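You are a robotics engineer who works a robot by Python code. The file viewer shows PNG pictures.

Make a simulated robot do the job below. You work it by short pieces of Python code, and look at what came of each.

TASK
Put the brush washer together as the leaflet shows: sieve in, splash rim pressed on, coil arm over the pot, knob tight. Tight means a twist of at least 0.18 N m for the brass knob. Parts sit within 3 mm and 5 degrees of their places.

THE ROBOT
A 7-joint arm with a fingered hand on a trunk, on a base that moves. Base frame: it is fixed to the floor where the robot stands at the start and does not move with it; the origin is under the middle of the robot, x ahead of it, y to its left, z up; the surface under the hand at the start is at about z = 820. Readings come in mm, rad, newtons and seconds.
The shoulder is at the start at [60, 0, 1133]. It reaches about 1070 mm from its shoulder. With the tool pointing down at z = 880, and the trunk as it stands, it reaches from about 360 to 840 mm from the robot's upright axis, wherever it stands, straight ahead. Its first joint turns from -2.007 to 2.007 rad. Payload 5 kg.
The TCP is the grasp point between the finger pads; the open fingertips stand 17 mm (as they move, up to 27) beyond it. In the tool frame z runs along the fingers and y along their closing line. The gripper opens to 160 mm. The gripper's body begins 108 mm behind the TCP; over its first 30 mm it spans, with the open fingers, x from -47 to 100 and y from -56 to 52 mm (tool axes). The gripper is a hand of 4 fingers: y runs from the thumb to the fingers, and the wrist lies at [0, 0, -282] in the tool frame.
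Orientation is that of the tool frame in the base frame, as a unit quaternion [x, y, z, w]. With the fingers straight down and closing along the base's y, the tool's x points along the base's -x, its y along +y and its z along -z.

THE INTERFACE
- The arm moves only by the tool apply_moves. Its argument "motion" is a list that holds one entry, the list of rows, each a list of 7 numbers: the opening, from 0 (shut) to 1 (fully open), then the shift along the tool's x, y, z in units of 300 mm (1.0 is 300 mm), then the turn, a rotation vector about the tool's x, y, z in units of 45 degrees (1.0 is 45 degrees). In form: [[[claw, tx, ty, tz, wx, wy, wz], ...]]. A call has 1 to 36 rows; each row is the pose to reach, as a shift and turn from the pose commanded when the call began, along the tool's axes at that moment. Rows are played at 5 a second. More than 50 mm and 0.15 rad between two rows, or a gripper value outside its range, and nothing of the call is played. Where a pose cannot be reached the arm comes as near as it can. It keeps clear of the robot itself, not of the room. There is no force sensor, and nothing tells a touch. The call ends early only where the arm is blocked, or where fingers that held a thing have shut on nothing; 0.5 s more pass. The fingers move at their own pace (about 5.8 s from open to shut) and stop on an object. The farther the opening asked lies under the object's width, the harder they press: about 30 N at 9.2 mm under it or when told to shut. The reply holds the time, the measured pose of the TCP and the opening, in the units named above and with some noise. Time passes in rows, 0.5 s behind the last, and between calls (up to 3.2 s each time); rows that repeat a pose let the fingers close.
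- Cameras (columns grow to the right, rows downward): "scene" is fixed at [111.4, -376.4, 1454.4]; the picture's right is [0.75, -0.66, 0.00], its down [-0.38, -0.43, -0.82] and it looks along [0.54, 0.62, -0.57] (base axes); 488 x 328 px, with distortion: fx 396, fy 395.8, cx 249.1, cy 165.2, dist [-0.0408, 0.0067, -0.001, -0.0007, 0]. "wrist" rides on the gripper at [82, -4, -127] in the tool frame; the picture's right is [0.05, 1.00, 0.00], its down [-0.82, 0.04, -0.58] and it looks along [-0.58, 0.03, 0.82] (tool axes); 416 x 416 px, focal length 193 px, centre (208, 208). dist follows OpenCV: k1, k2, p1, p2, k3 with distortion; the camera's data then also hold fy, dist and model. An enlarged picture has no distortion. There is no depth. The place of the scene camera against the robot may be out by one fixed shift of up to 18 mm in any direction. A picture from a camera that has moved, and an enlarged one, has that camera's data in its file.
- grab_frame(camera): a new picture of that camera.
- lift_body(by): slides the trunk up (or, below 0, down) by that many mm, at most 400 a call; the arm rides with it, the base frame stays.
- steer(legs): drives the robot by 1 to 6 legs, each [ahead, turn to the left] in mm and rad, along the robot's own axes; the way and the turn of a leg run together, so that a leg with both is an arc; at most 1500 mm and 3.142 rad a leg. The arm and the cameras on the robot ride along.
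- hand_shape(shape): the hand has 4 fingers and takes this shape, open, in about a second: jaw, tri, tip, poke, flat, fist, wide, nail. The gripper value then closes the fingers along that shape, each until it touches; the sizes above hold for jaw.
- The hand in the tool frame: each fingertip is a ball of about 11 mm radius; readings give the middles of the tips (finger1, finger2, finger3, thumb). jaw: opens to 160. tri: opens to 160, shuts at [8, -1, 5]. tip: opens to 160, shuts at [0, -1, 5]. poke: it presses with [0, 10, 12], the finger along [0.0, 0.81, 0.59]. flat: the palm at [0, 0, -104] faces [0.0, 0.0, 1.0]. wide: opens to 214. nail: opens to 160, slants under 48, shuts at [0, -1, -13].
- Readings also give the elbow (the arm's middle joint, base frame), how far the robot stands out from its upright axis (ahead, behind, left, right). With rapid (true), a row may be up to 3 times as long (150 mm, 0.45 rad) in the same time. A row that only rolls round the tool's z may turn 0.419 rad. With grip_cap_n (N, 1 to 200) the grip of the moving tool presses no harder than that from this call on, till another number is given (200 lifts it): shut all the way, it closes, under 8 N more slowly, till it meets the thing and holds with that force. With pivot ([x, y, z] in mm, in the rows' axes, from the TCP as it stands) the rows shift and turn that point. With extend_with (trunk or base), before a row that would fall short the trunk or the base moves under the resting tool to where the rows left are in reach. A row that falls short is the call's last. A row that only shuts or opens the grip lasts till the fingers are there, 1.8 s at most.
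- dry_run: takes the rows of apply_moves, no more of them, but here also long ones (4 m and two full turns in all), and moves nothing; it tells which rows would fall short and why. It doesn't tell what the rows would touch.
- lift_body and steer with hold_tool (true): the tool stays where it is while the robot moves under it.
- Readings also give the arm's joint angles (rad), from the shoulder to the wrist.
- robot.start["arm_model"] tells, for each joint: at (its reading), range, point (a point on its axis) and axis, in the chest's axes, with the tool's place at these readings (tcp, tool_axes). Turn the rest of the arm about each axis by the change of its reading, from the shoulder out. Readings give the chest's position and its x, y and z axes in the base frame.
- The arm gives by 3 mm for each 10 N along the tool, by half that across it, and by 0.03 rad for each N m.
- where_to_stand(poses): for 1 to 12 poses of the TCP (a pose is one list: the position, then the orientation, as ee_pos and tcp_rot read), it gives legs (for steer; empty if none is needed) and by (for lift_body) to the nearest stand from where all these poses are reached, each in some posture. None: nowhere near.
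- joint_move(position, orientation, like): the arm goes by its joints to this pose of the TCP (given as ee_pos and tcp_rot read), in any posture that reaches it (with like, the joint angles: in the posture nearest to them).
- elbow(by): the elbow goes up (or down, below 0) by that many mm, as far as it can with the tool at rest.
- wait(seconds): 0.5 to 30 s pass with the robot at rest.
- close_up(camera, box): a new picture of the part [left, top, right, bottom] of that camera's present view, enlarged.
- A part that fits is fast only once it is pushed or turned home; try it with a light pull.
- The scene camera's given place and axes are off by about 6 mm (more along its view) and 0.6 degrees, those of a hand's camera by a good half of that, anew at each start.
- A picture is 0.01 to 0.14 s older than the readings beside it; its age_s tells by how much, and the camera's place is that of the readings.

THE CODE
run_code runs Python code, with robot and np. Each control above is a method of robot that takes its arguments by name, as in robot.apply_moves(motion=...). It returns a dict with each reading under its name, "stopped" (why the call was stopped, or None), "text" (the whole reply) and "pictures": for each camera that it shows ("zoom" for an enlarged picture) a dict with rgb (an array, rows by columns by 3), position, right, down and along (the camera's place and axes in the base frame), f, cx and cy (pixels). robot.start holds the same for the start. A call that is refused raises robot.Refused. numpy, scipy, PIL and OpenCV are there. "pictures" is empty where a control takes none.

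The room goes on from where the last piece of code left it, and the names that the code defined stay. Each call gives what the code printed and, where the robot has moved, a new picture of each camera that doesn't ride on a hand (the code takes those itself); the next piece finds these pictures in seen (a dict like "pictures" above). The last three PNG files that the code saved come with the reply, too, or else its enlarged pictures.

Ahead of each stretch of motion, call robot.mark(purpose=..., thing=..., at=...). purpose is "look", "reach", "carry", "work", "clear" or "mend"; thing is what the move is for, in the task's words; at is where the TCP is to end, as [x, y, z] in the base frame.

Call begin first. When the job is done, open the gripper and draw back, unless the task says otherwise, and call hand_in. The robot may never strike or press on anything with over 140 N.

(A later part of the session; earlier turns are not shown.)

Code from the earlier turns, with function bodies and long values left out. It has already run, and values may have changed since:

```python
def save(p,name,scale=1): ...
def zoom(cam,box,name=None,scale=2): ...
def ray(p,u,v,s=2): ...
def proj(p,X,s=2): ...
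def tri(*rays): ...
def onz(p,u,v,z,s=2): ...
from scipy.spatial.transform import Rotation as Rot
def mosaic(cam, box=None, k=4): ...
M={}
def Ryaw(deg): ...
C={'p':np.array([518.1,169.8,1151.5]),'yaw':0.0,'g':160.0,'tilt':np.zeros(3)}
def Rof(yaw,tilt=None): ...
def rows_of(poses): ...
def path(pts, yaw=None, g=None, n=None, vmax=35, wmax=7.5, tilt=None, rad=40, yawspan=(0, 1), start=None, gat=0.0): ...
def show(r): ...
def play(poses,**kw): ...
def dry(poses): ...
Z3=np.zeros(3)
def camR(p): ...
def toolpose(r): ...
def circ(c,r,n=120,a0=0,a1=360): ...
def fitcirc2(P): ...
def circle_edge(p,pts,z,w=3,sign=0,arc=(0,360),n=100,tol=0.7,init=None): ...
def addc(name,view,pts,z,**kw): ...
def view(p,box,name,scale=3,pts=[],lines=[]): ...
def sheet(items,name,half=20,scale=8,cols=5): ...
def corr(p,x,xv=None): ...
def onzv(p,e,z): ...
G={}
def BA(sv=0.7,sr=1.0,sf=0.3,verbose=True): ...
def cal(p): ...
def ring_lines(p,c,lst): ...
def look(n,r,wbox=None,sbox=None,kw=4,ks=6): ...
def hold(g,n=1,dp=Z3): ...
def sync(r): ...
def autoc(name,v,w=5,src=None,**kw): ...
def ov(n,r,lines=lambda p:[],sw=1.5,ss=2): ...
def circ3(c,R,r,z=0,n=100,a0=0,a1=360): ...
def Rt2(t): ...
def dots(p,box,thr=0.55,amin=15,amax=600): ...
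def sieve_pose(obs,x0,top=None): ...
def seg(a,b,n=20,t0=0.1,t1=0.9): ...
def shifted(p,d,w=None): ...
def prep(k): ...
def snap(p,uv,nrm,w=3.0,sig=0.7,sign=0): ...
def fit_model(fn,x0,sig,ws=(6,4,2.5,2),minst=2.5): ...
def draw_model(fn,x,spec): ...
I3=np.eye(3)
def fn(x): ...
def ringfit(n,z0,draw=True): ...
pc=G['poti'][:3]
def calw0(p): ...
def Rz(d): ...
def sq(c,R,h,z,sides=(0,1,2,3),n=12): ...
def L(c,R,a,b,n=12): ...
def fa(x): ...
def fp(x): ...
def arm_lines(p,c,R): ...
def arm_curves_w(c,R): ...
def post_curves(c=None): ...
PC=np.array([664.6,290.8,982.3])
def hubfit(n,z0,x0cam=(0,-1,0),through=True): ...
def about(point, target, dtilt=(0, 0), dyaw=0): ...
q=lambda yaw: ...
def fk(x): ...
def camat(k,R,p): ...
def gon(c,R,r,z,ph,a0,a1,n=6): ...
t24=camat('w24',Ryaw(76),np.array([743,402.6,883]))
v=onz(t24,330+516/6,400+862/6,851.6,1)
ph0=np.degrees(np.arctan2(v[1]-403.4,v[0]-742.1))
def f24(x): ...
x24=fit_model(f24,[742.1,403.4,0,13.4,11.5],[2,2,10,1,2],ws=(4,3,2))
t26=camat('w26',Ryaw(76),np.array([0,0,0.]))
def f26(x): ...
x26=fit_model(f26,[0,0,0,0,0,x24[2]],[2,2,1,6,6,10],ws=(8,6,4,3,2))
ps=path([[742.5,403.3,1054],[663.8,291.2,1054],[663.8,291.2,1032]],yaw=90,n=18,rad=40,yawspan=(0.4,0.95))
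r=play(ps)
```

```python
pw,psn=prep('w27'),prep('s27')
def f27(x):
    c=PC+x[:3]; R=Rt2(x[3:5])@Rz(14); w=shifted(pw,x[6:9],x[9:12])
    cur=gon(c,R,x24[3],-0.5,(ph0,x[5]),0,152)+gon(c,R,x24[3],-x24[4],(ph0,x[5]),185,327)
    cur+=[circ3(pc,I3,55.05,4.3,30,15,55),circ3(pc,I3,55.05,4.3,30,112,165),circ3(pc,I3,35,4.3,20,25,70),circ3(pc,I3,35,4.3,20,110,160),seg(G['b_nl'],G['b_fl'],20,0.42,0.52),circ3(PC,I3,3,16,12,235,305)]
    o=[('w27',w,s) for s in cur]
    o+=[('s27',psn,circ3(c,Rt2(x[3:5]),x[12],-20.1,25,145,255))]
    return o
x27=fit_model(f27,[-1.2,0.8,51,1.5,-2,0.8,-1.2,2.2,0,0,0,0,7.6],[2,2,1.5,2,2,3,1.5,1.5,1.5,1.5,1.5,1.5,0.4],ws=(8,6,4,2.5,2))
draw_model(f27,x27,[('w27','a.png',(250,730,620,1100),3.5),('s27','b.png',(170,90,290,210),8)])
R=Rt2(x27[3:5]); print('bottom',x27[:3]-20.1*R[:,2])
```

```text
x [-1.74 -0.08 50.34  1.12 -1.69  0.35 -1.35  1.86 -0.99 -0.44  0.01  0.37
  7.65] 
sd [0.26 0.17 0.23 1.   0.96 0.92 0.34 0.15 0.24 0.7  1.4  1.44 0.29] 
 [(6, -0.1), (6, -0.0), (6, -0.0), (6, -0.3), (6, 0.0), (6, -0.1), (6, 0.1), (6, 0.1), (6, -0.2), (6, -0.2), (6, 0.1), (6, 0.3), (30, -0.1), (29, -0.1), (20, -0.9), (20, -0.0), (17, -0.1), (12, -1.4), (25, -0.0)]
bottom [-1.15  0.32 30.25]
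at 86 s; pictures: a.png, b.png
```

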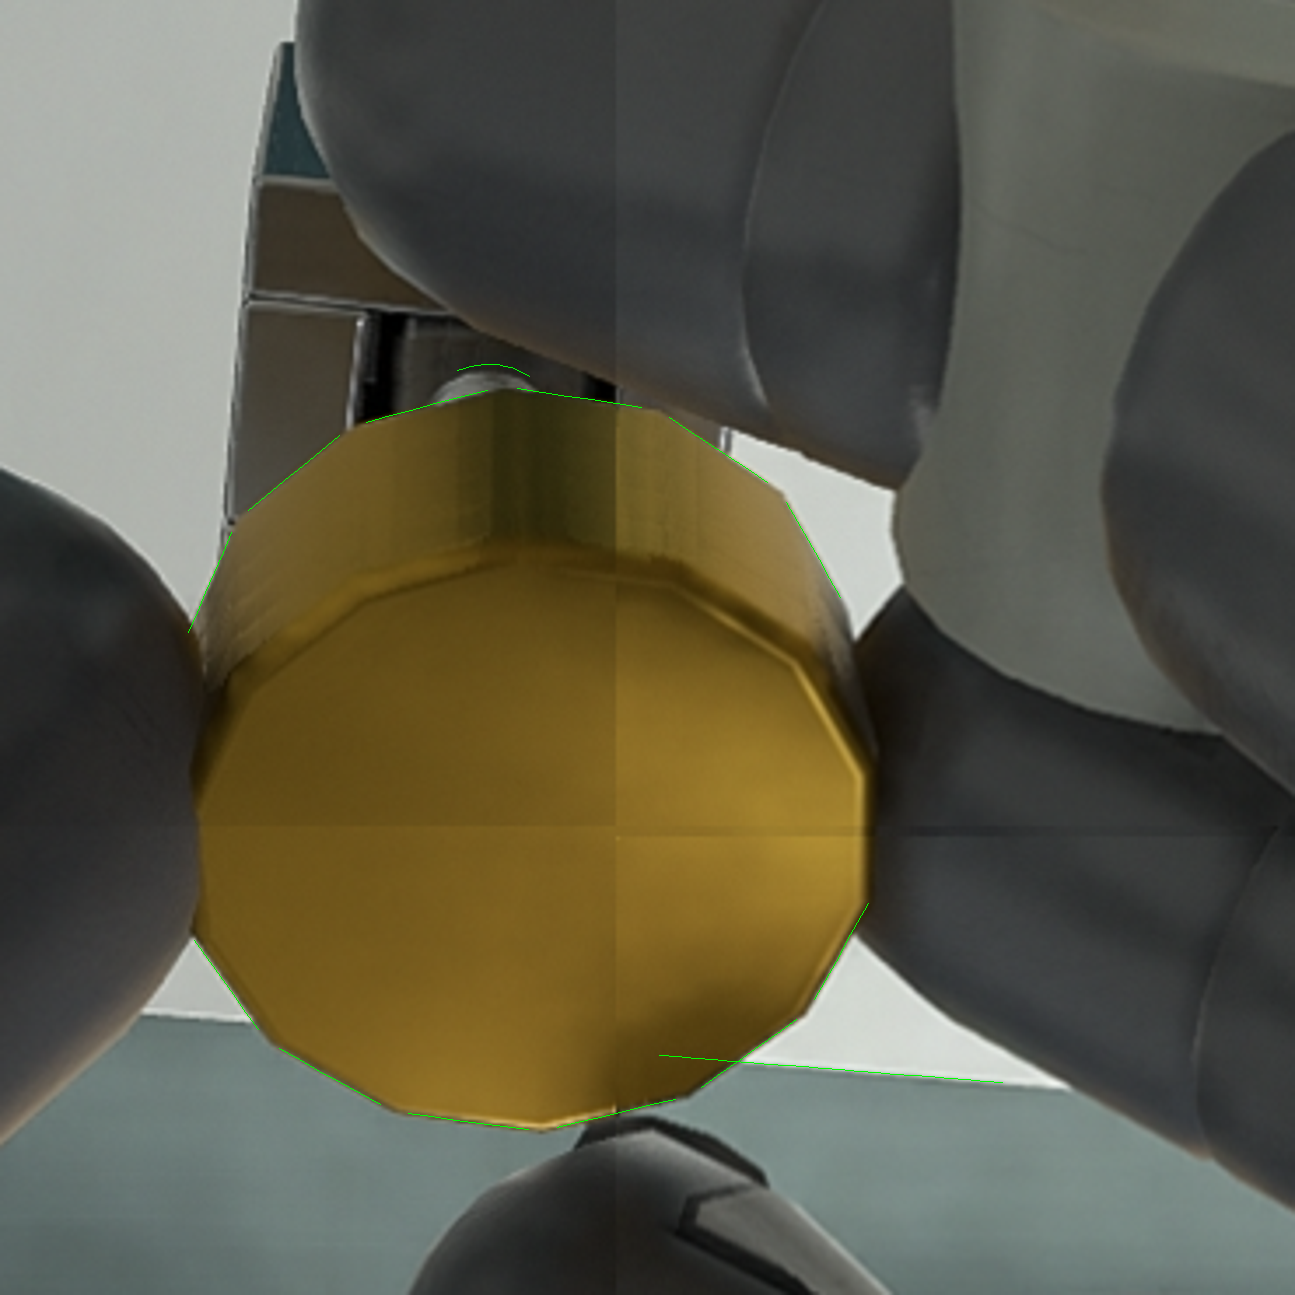

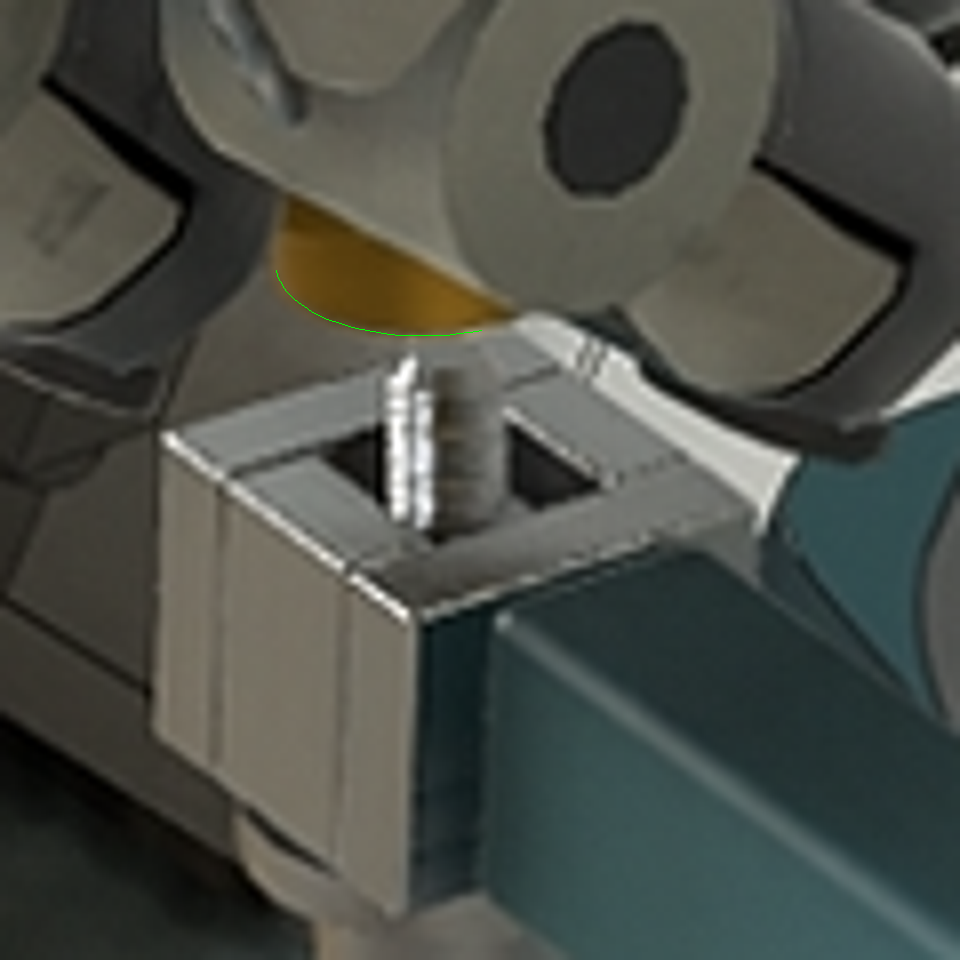

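```python
p0=C['p']+[1.25,-0.25,0]
robot.mark(purpose='carry',thing='brass knob',at=(p0+[0,0,-6.5]).tolist())
a=[(p0+[0,0,-1.5],C['yaw'],0,C['tilt'])]
r=play(a+path([p0+[0,0,-6.5]],n=4,start=a[-1]))
look(28,r,[140,40,280,270],[205,85,286,139],kw=6)
pw,psn=prep('w28'),prep('s28')
def f28(x): return [(k.replace('27','28'),p,s) for k,p,s in f27(x)]
d=M['w27']['position']+x27[6:9]+[1.25,-0.25,-6.3]-M['w28']['position']
x28=fit_model(f28,[-0.5,-0.3,44.2,1.1,-1.7,0.4,*d,0,0,0,7.6],[2,2,1.5,2,2,3,1.5,1.5,1.5,1.5,1.5,1.5,0.2],ws=(8,6,4,2.5,2))
draw_model(f28,x28,[('w28','a.png',(250,730,620,1100),3),('s28','b.png',(170,90,290,210),8)])
R=Rt2(x28[3:5]); print('bottom',x28[:3]-20.1*R[:,2],'cam moved',M['w28']['position']+x28[6:9]-M['w27']['position']-x27[6:9])
```

```text
stopped None t 87.6 ee [665.5, 292.2, 1025.1] cmd [ 665.05  290.95 1025.5 ] yaw 90.0 roterr deg [-0.08  0.24 -0.49] grip 14.2 
 tips [[30.5, 2.1, 4.9], [-0.3, 21.5, 5.8], [-30.1, 6.9, 4.6], [-0.5, -23.2, 3.0]] 
 q [-0.131, 0.614, 0.541, 1.456, -0.719, 1.377, -2.803] chest [71.4, -0.6, 1133.4]
cam in tool [  83.94   -4.67 -128.8 ]
x [ 0.4  -0.43 44.35  1.83 -0.7   0.6  -0.83  1.52 -1.05 -2.32 -0.19  0.61
  7.67] 
sd [0.25 0.18 0.2  1.08 0.94 0.96 0.33 0.14 0.23 0.66 1.39 1.44 0.18] 
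 [(6, 0.0), (6, 0.1), (6, -0.2), (6, 0.0), (6, 0.3), (6, -0.0), (6, 0.1), (6, -0.1), (6, 0.8), (6, -0.1), (6, -0.1), (6, 0.1), (30, 0.0), (29, -0.1), (20, -0.1), (20, -0.0), (20, -0.1), (25, -0.0)]
bottom [ 0.64  0.21 24.27] cam moved [ 1.53 -0.25 -6.05]
at 88 s; pictures: scene, a.png, b.png
```

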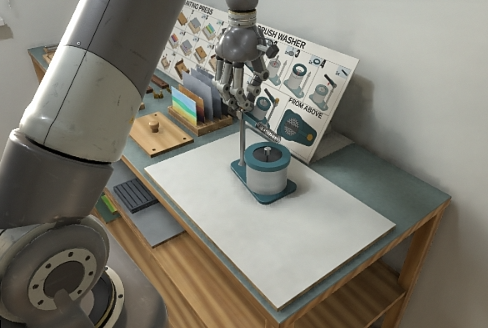

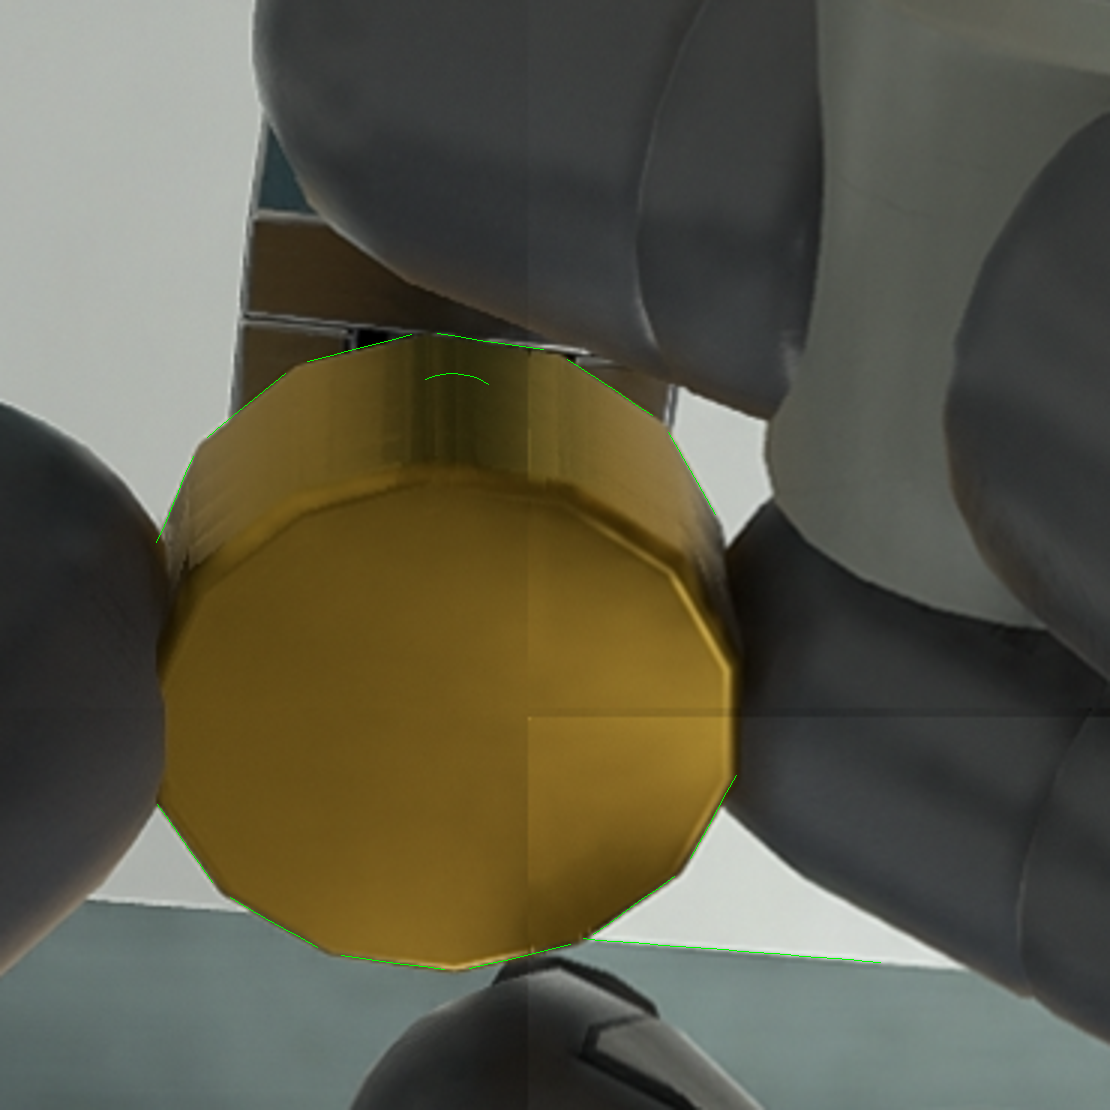

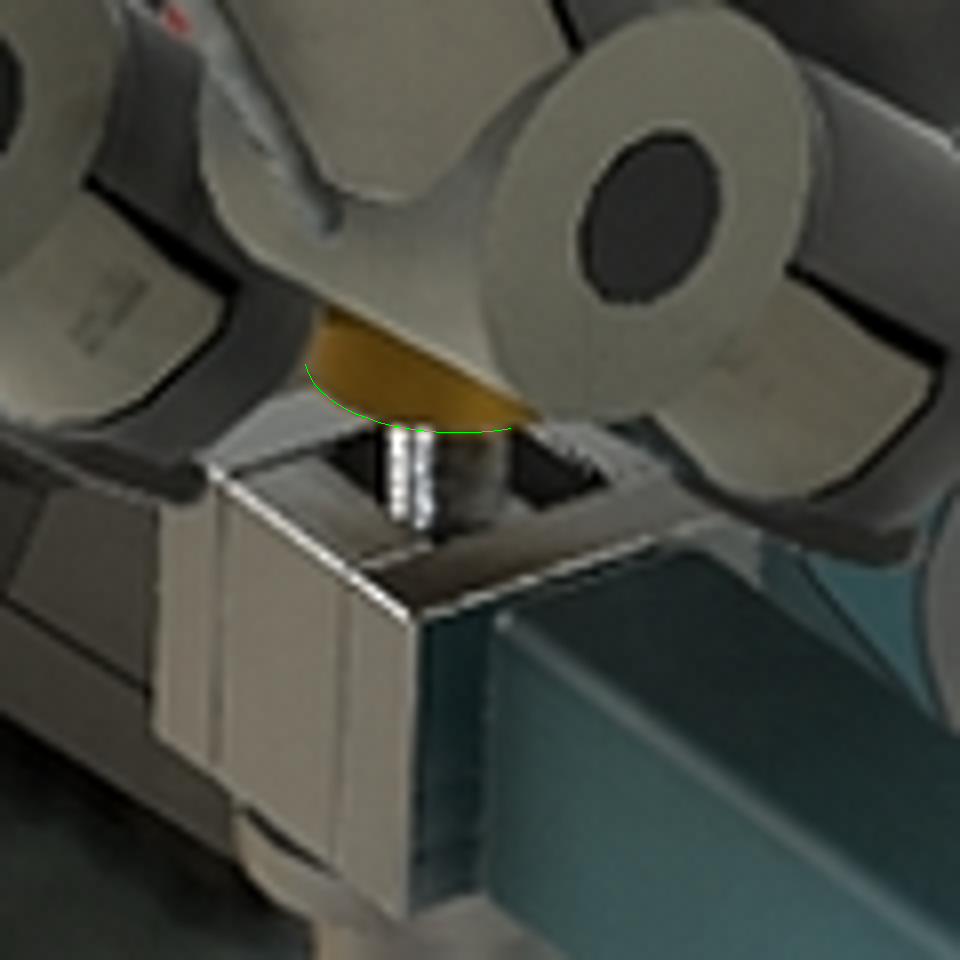

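```python
p1=C['p']+[-0.4,0,-2.0]
robot.mark(purpose='work',thing='brass knob',at=p1.tolist())
a=[(C['p']+[-0.2,0,-1],90,0,Z3),(p1,90,0,Z3)]
r=play(a+path([p1+[0,0,1e-4]],yaw=5,n=6,start=a[-1]))
look(29,r,[140,130,280,270],[205,85,286,139],kw=6)
def knob_lines(p,zb): return ring_lines(p,PC,[(PC[2]+zb,7.6),(PC[2]+zb+19.6,13.4)])
view(M['s29'],(150,70,310,210),'b.png',6,lines=knob_lines(cal(M['s29']),22.5)); save(M['w29'],'a.png',1.2)
```

```text
stopped None t 89.5 ee [666.2, 292.5, 1021.9] cmd [ 664.65  290.95 1023.5 ] yaw 5.0 roterr deg [-0.11 -0.   -0.19] grip 13.4 
 tips [[30.5, 2.1, 4.9], [-0.3, 21.5, 5.8], [-30.1, 6.9, 4.6], [0.4, -23.5, 3.9]] 
 q [-0.309, 0.571, 0.276, 1.463, -0.539, 1.335, -1.419] chest [71.4, -0.6, 1133.3]
cam in tool [  82.76   -5.73 -128.78]
at 90 s; pictures: scene, b.png, a.png
```

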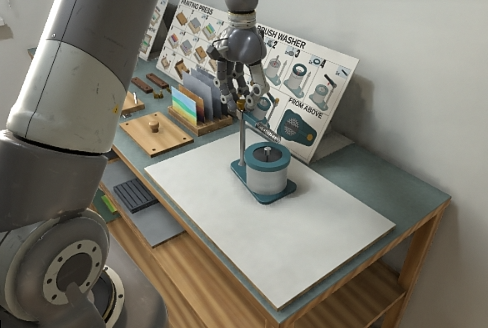

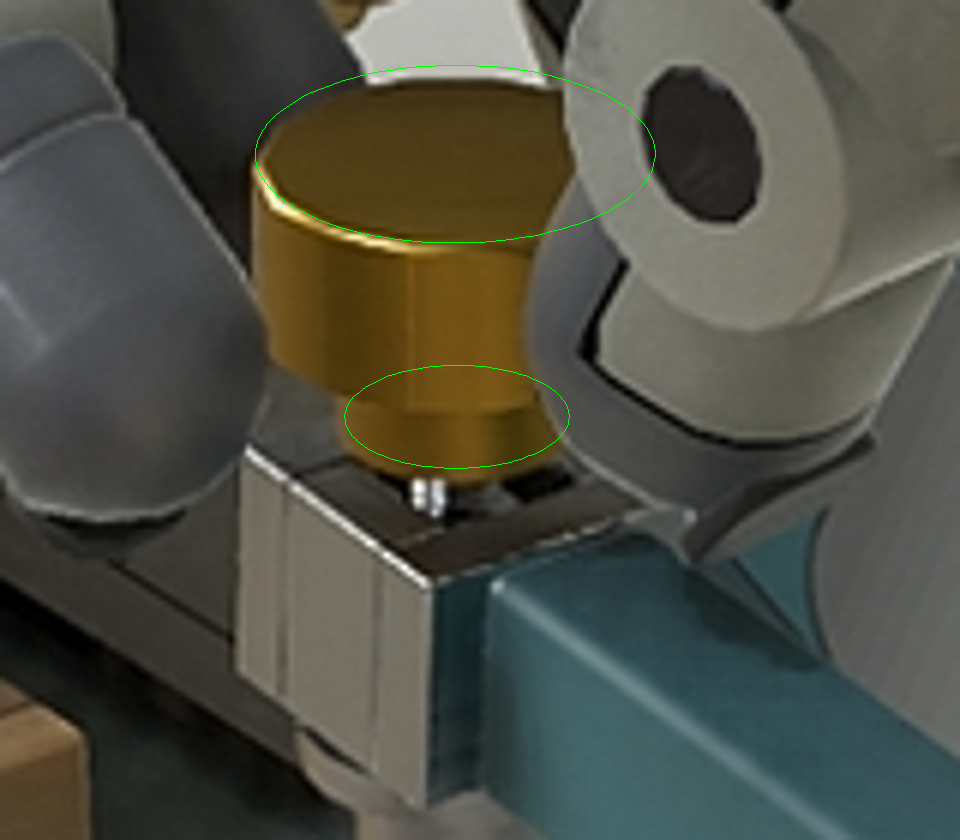

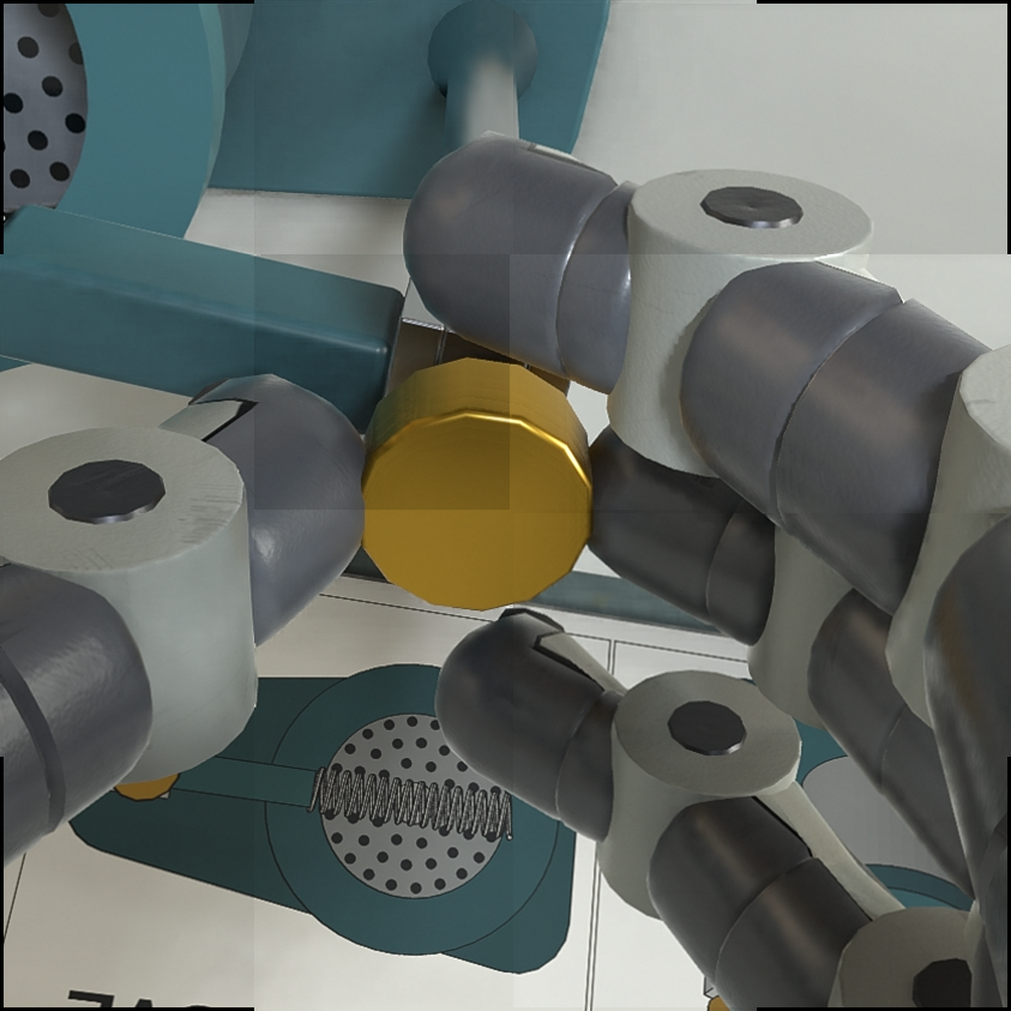

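```python
lat=np.array([0.77,-0.638,0])
def knobz(n,z0,top=(30,135),bot=(160,290),hb=(165,265),draw=True):
    k='s%d'%n; p=prep(k)
    def f(x):
        c=PC+lat*x[0]+[0,0,x[1]]
        return [(k,p,circ3(c,I3,7.65,0,25,*bot)),(k,p,circ3(c,I3,13.25,8.3,25,*hb)),(k,p,circ3(c,I3,13.1,19.8,25,*top))]
    x=fit_model(f,[0,z0],[1,3],ws=(5,4,2.5,2))
    if draw: draw_model(f,x,[(k,'b.png',(150,70,350,250),5)])
    return x
knobz(29,21.6)
p1=C['p']+[0,0,-2.0]
robot.mark(purpose='work',thing='brass knob',at=p1.tolist())
try: r=play(path([p1],yaw=-85,n=6))
except robot.Refused as e:
    print(e); a=[(p1,C['yaw'],0,Z3)]; r=play(a+path([p1+[0,0,1e-4]],yaw=-85,n=6,start=a[-1]))
look(30,r,[140,130,280,270],[205,85,286,139],kw=6)
knobz(30,20.5); save(M['w30'],'a.png',1.2)
```

```text
x [-0.22 21.45] 
sd [0.16 0.08] 
 [(25, -0.0), (24, 0.4), (25, 0.2)]
stopped None t 91.1 ee [665.3, 292.1, 1021.8] cmd [ 664.65  290.95 1021.5 ] yaw -85.0 roterr deg [ 0.01 -0.16 -0.22] grip 13.4 
 tips [[30.5, 2.1, 4.9], [0.0, 21.7, 6.0], [-30.1, 6.9, 4.6], [0.4, -23.5, 3.9]] 
 q [-0.52, 0.557, -0.028, 1.466, -0.354, 1.316, 0.04] chest [70.9, -1.0, 1133.4]
cam in tool [  81.58   -3.35 -127.22]
x [ 0.2  21.23] 
sd [0.24 0.09] 
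 [(25, 0.0), (18, 0.3), (22, 0.3)]
at 91 s; pictures: scene, b.png, a.png
```

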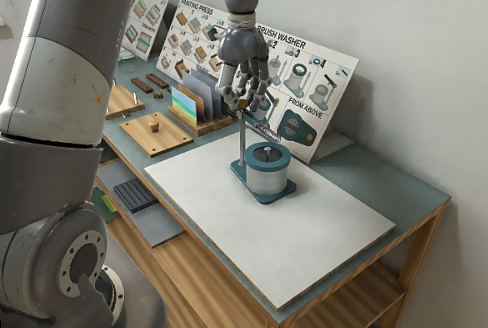

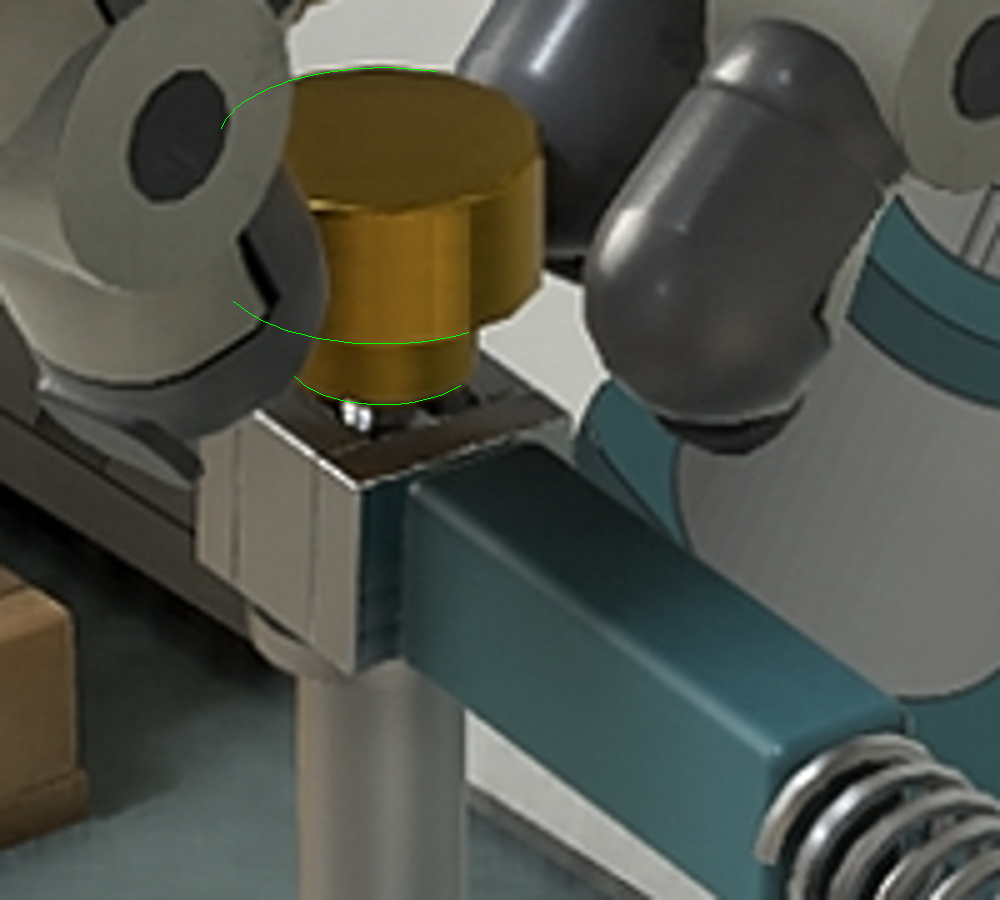

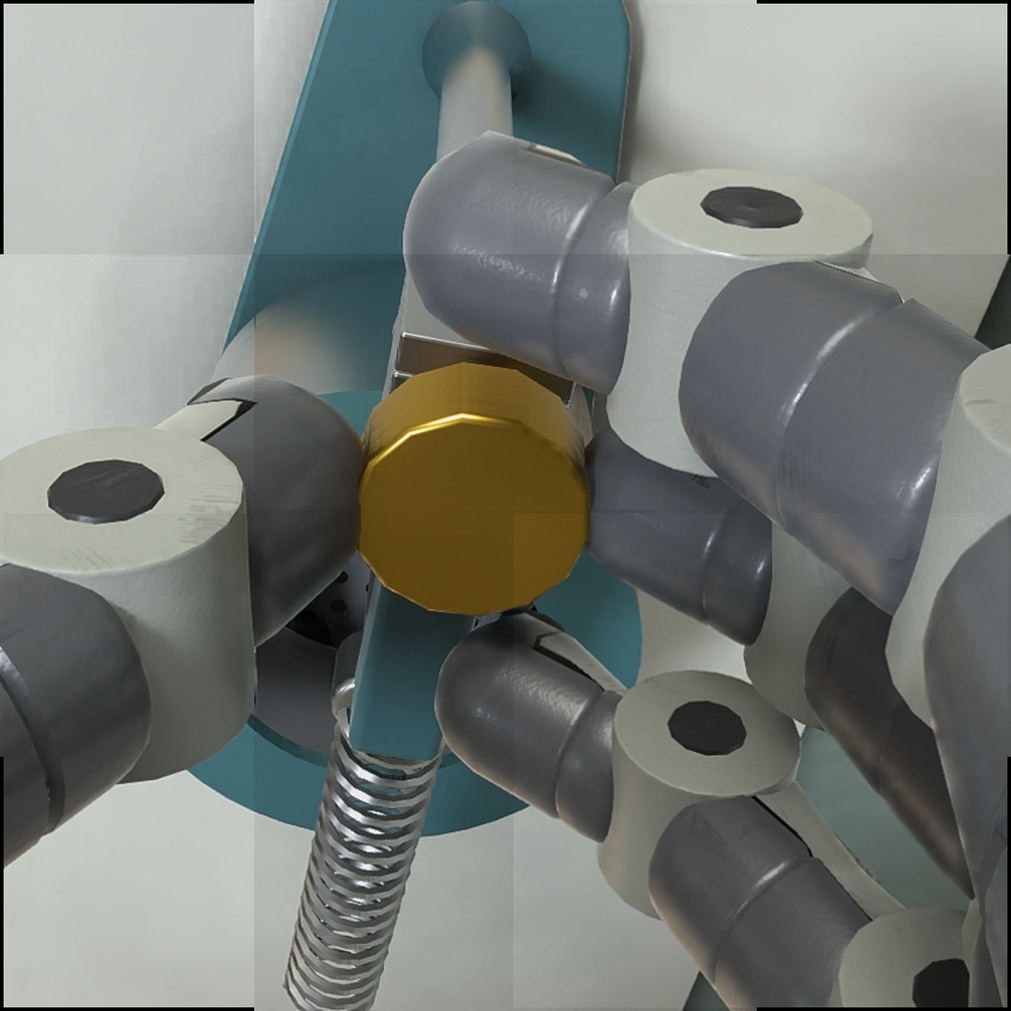

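```python
print(r['joints allow a turn about the tool\'s z of'])
p1=C['p']+[0,0,-0.1]
ps=path([p1],yaw=-255,n=11); dry(ps)
r=play(ps); print(r['joints allow a turn about the tool\'s z of'])
look(31,r,[140,130,280,270],[205,85,286,139],kw=6)
view(M['s31'],(150,70,350,250),'b.png',5,lines=knob_lines(cal(M['s31']),21.23)); save(M['w31'],'a.png',1.2)
```

```text
[4.538, -3.316]
every row is in reach
fingertips at the last pose, as now bent (base frame): [[672.0, 262.0, 1017.0], [645.0, 286.0, 1016.0], [651.0, 319.0, 1017.0], [689.0, 298.0, 1018.0]]
stopped None t 93.6 ee [664.8, 292.4, 1021.5] cmd [ 664.65  290.95 1021.4 ] yaw -255.0 roterr deg [-0.21 -0.27 -0.14] grip 13.3 
 tips [[30.5, 2.1, 4.9], [0.1, 22.4, 6.0], [-30.1, 6.9, 4.6], [0.4, -23.5, 3.9]] 
 q [-0.981, 0.66, -0.716, 1.468, 0.047, 1.395, 2.686] chest [71.1, -0.6, 1133.1]
[1.571, -6.283]
cam in tool [  82.59   -4.89 -127.99]
at 94 s; pictures: scene, b.png, a.png
```

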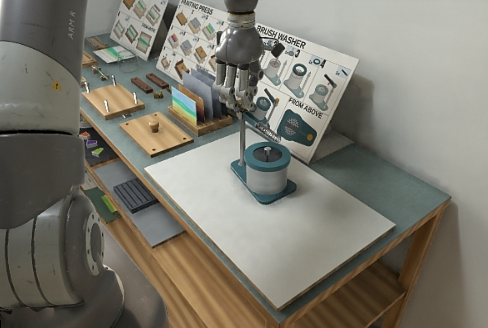

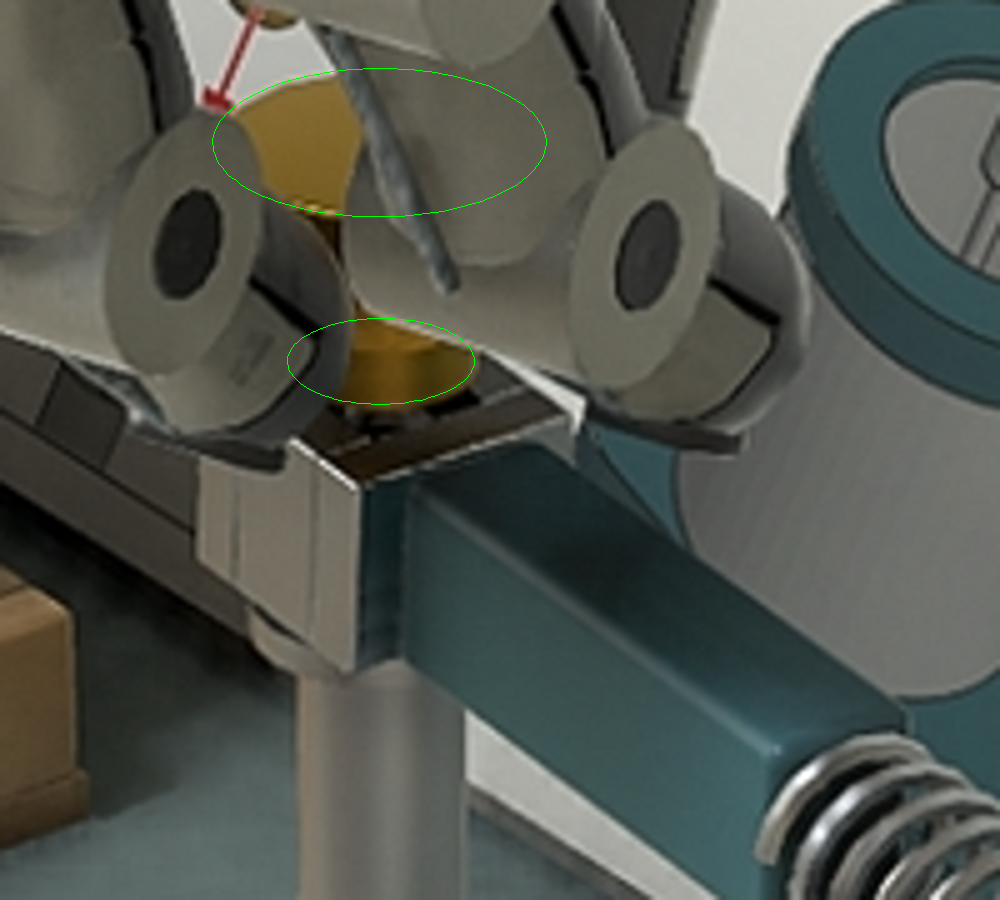

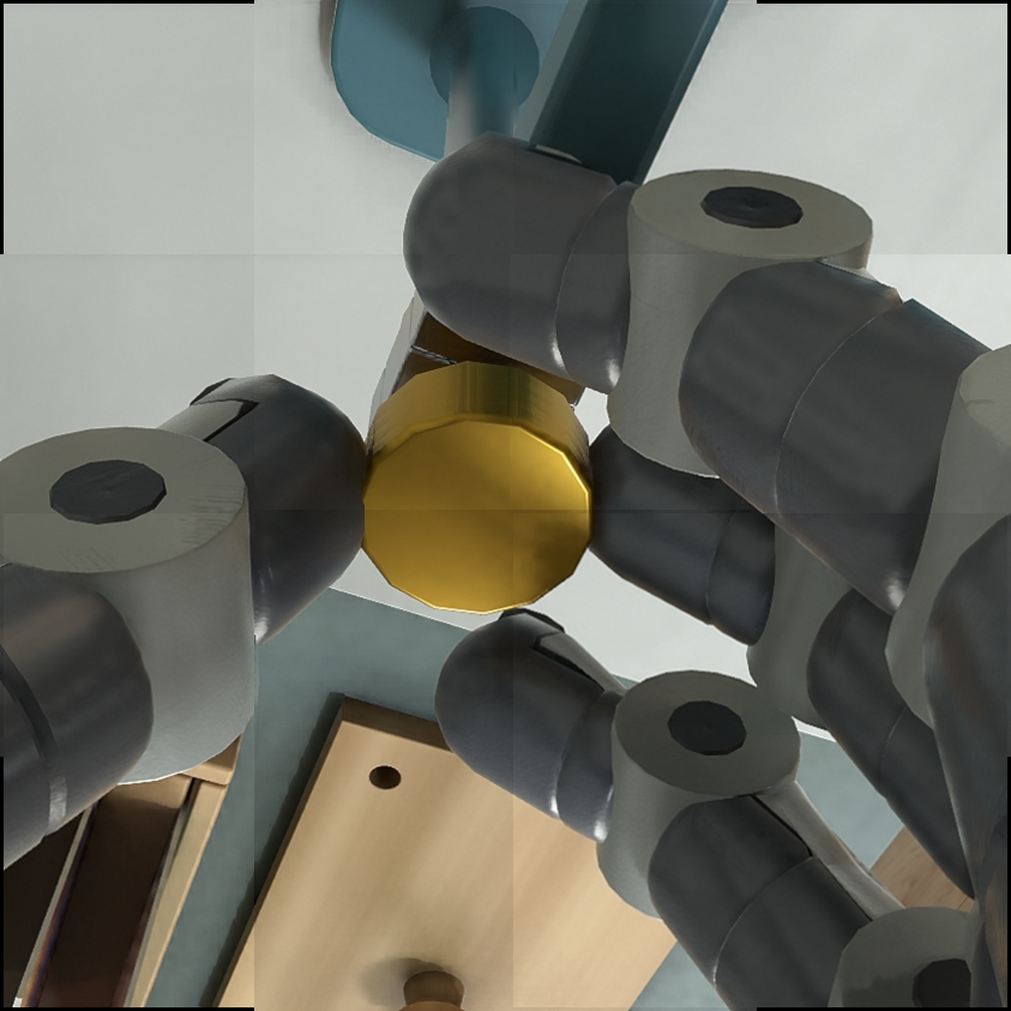

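```python
XY=C['p'][:2].copy()
def P(z): return np.r_[XY,z]
robot.mark(purpose='work',thing='brass knob',at=P(1022.2).tolist())
a=path([P(1022.2)],yaw=-268,n=2)
r=play(a+[(a[-1][0],-268,36,Z3)])
assert r['fingertips'][1][1]-r['fingertips'][3][1]>53
robot.mark(purpose='reach',thing='brass knob',at=P(1023.5).tolist())
ps=path([P(1023.5)],yaw=92,n=22)
def rows_of(poses):
    Rc=Rof(C['yaw'],C['tilt']); rows=[]
    for p,yaw,g,tilt in poses:
        t=Rc.T@(np.asarray(p)-C['p'])/300
        if np.abs(tilt).max()<1e-9 and np.abs(C['tilt']).max()<1e-9: w=np.array([0,0,-np.radians(yaw-C['yaw'])])
        else: w=Rot.from_matrix(Rc.T@Rof(yaw,tilt)).as_rotvec()
        rows.append([float(np.clip(g/160,0,1))]+t.tolist()+(w/(np.pi/4)).tolist())
    return rows
d=dry(ps)
assert 'every row is in reach' in d['text']
r=play(ps)
look(32,r,[140,130,280,270],[205,85,286,139],kw=6)
view(M['s32'],(150,70,350,250),'b.png',5,lines=knob_lines(cal(M['s32']),20.7)); save(M['w32'],'a.png',1.2)
```

```text
stopped None t 95.1 ee [664.9, 291.6, 1021.8] cmd [ 664.65  290.95 1022.2 ] yaw -268.0 roterr deg [-0.24 -0.09 -0.22] grip 37.1 
 tips [[29.8, 27.5, 5.5], [-0.2, 29.2, 6.5], [-30.6, 28.3, 5.3], [-0.1, -30.8, 3.4]] 
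 q [-1.014, 0.679, -0.773, 1.468, 0.082, 1.414, 2.878] chest [71.3, -0.6, 1133.1]
every row is in reach
fingertips at the last pose, as now bent (base frame): [[639.0, 261.0, 1018.0], [637.0, 291.0, 1018.0], [637.0, 321.0, 1018.0], [697.0, 293.0, 1020.0]]
stopped None t 99.9 ee [667.6, 291.2, 1023.3] cmd [ 664.65  290.95 1023.5 ] yaw 92.0 roterr deg [ 0.09 -0.24  0.03] grip 37.0 
 tips [[29.8, 27.5, 5.5], [-0.2, 29.2, 6.5], [-29.9, 28.5, 6.1], [-0.1, -30.8, 3.4]] 
 q [-0.115, 0.618, 0.565, 1.464, -0.733, 1.365, -2.827] chest [71.3, -0.8, 1133.1]
cam in tool [  81.91   -4.34 -127.89]
at 100 s; pictures: scene, b.png, a.png
```

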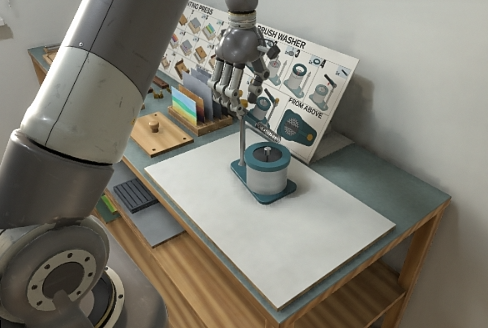

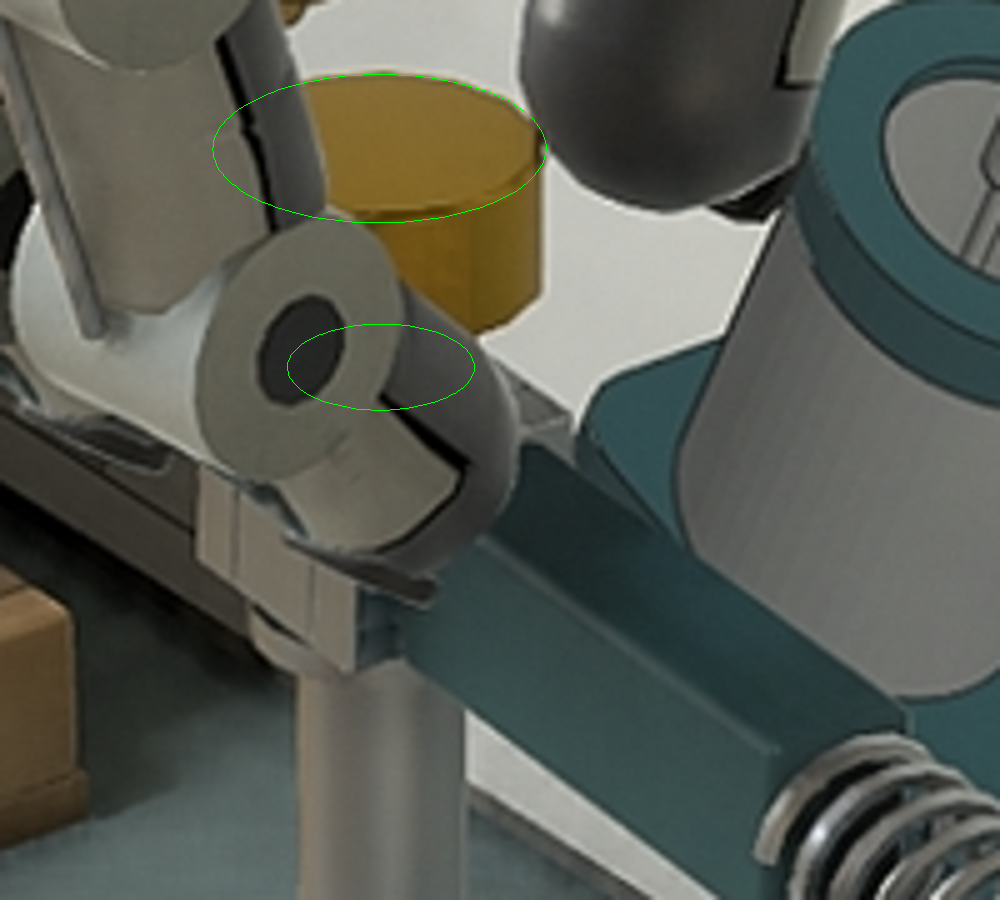

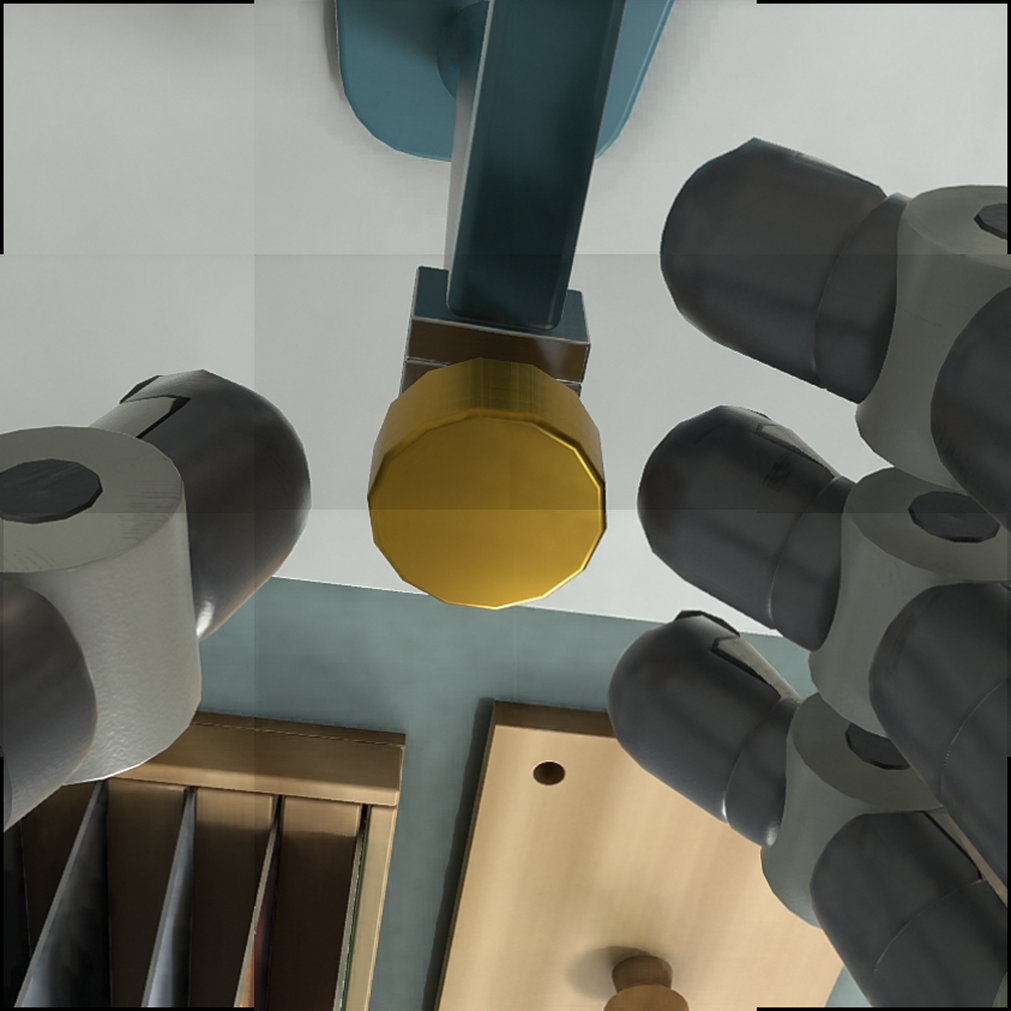

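```python
robot.mark(purpose='work',thing='brass knob',at=P(1022.5).tolist())
a=hold(0,1)
r=play(a+path([P(1022.5)],yaw=-268,n=24,start=a[-1]),grip_cap_n=10)
look(33,r,[140,130,280,270],[205,85,286,139],kw=6)
view(M['s33'],(150,70,350,250),'b.png',5,lines=knob_lines(cal(M['s33']),19.7)); save(M['w33'],'a.png',1.2)
```

```text
stopped None t 107.2 ee [666.0, 291.8, 1021.7] cmd [ 664.65  290.95 1022.5 ] yaw -268.0 roterr deg [-0.24  0.08 -0.22] grip 10.2 
 tips [[29.6, 1.1, 4.5], [0.0, 23.1, 7.3], [-29.8, 4.9, 3.7], [0.7, -20.8, 3.4]] 
 q [-1.023, 0.689, -0.794, 1.461, 0.096, 1.424, 2.864] chest [71.6, -0.4, 1133.0]
cam in tool [  80.73   -4.82 -127.67]
at 107 s; pictures: scene, b.png, a.png
```

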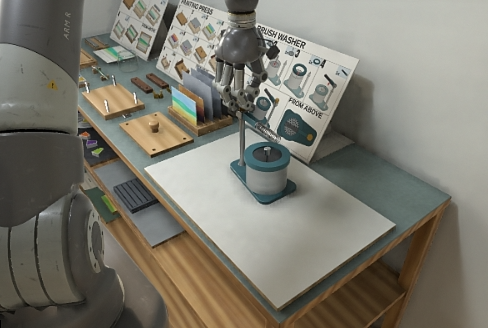

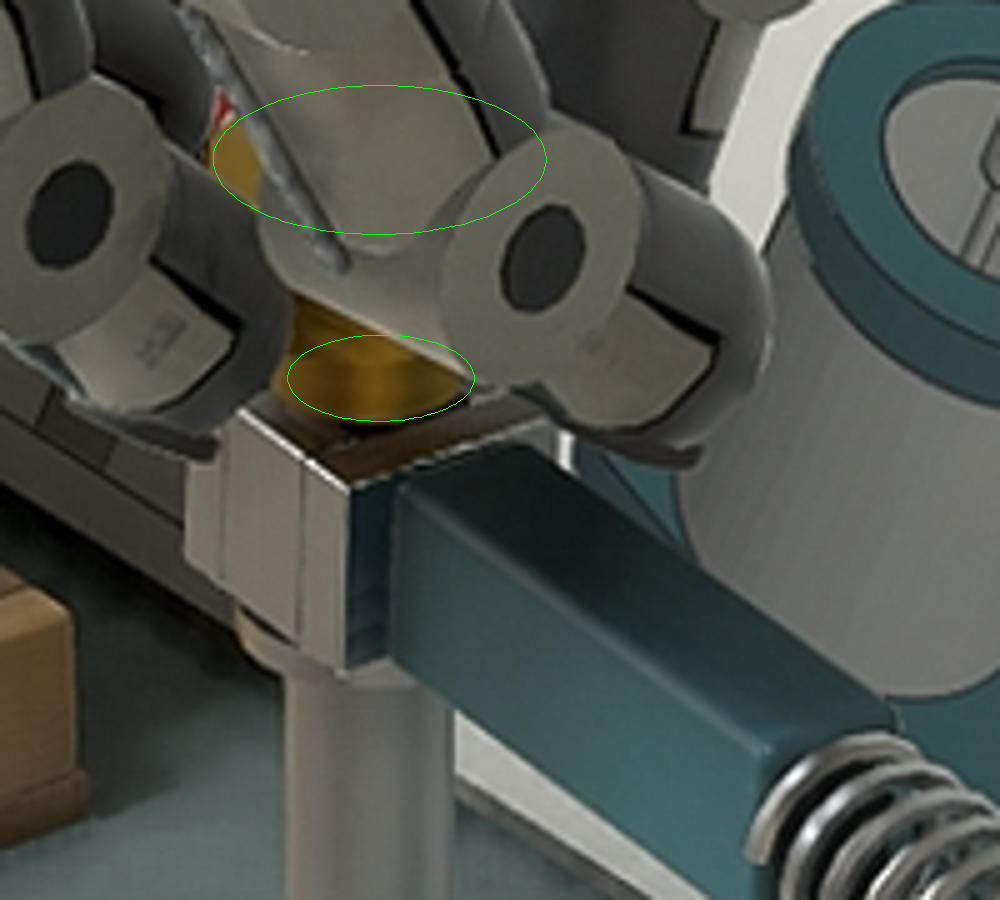

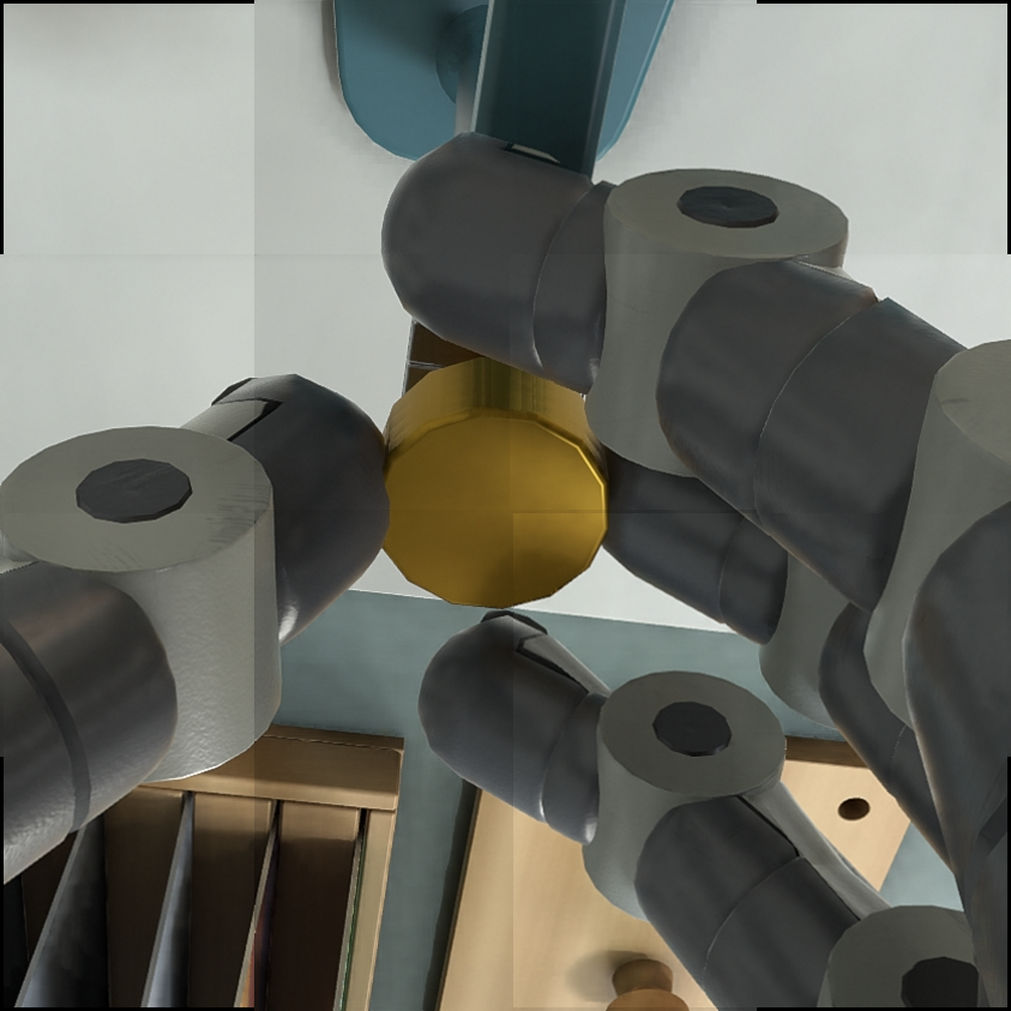

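```python
robot.mark(purpose='reach',thing='brass knob',at=P(1022.6).tolist())
r=play(hold(37,1))
assert r['fingertips'][1][1]-r['fingertips'][3][1]>53
M['sB']=mosaic('scene',[222,95,303,207],6); psB=prep('sB')
def standfit(k,x0=(-0.8,0.5,0)):
    p=prep(k)
    def f(x):
        c=PC+[x[0],x[1],0]; rc=c+Rz(x[2])@(pc-PC)
        return [(k,p,seg(c+lat*7.0*s+[0,0,-20],c+lat*7.0*s+[0,0,-90])) for s in(-1,1)]+[(k,p,circ3(rc,I3,55.05,4.3,60,90,400)),(k,p,circ3(rc,I3,35,4.3,40,120,330)),(k,p,circ3(rc,I3,50.05,-80.3,30,160,300))]
    x=fit_model(f,x0,[3,3,3],ws=(7,5,3,2)); draw_model(f,x,[(k,'b.png',None,2)]); return x
xs0=standfit('s16',(0,0,0)); xs=standfit('sB')
```

```text
stopped None t 108.5 ee [665.5, 291.6, 1021.7] cmd [ 664.65  290.95 1022.5 ] yaw -268.0 roterr deg [-0.24  0.08 -0.22] grip 36.8 
 tips [[30.3, 29.4, 5.7], [0.2, 28.7, 7.1], [-29.8, 27.4, 5.5], [0.2, -32.0, 3.6]] 
 q [-1.023, 0.689, -0.794, 1.463, 0.096, 1.424, 2.862] chest [71.3, -0.6, 1133.0]
x [-0.3  -0.03  0.12] 
sd [0.16 0.11 0.11] 
 [(20, 0.0), (17, 0.0), (51, 0.1), (32, 0.1), (30, -0.8)]
x [-1.02  0.55  0.38] 
sd [0.14 0.1  0.09] 
 [(20, -0.0), (20, -0.1), (59, -0.0), (40, -0.0), (29, -0.8)]
at 109 s; pictures: scene, b.png
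```

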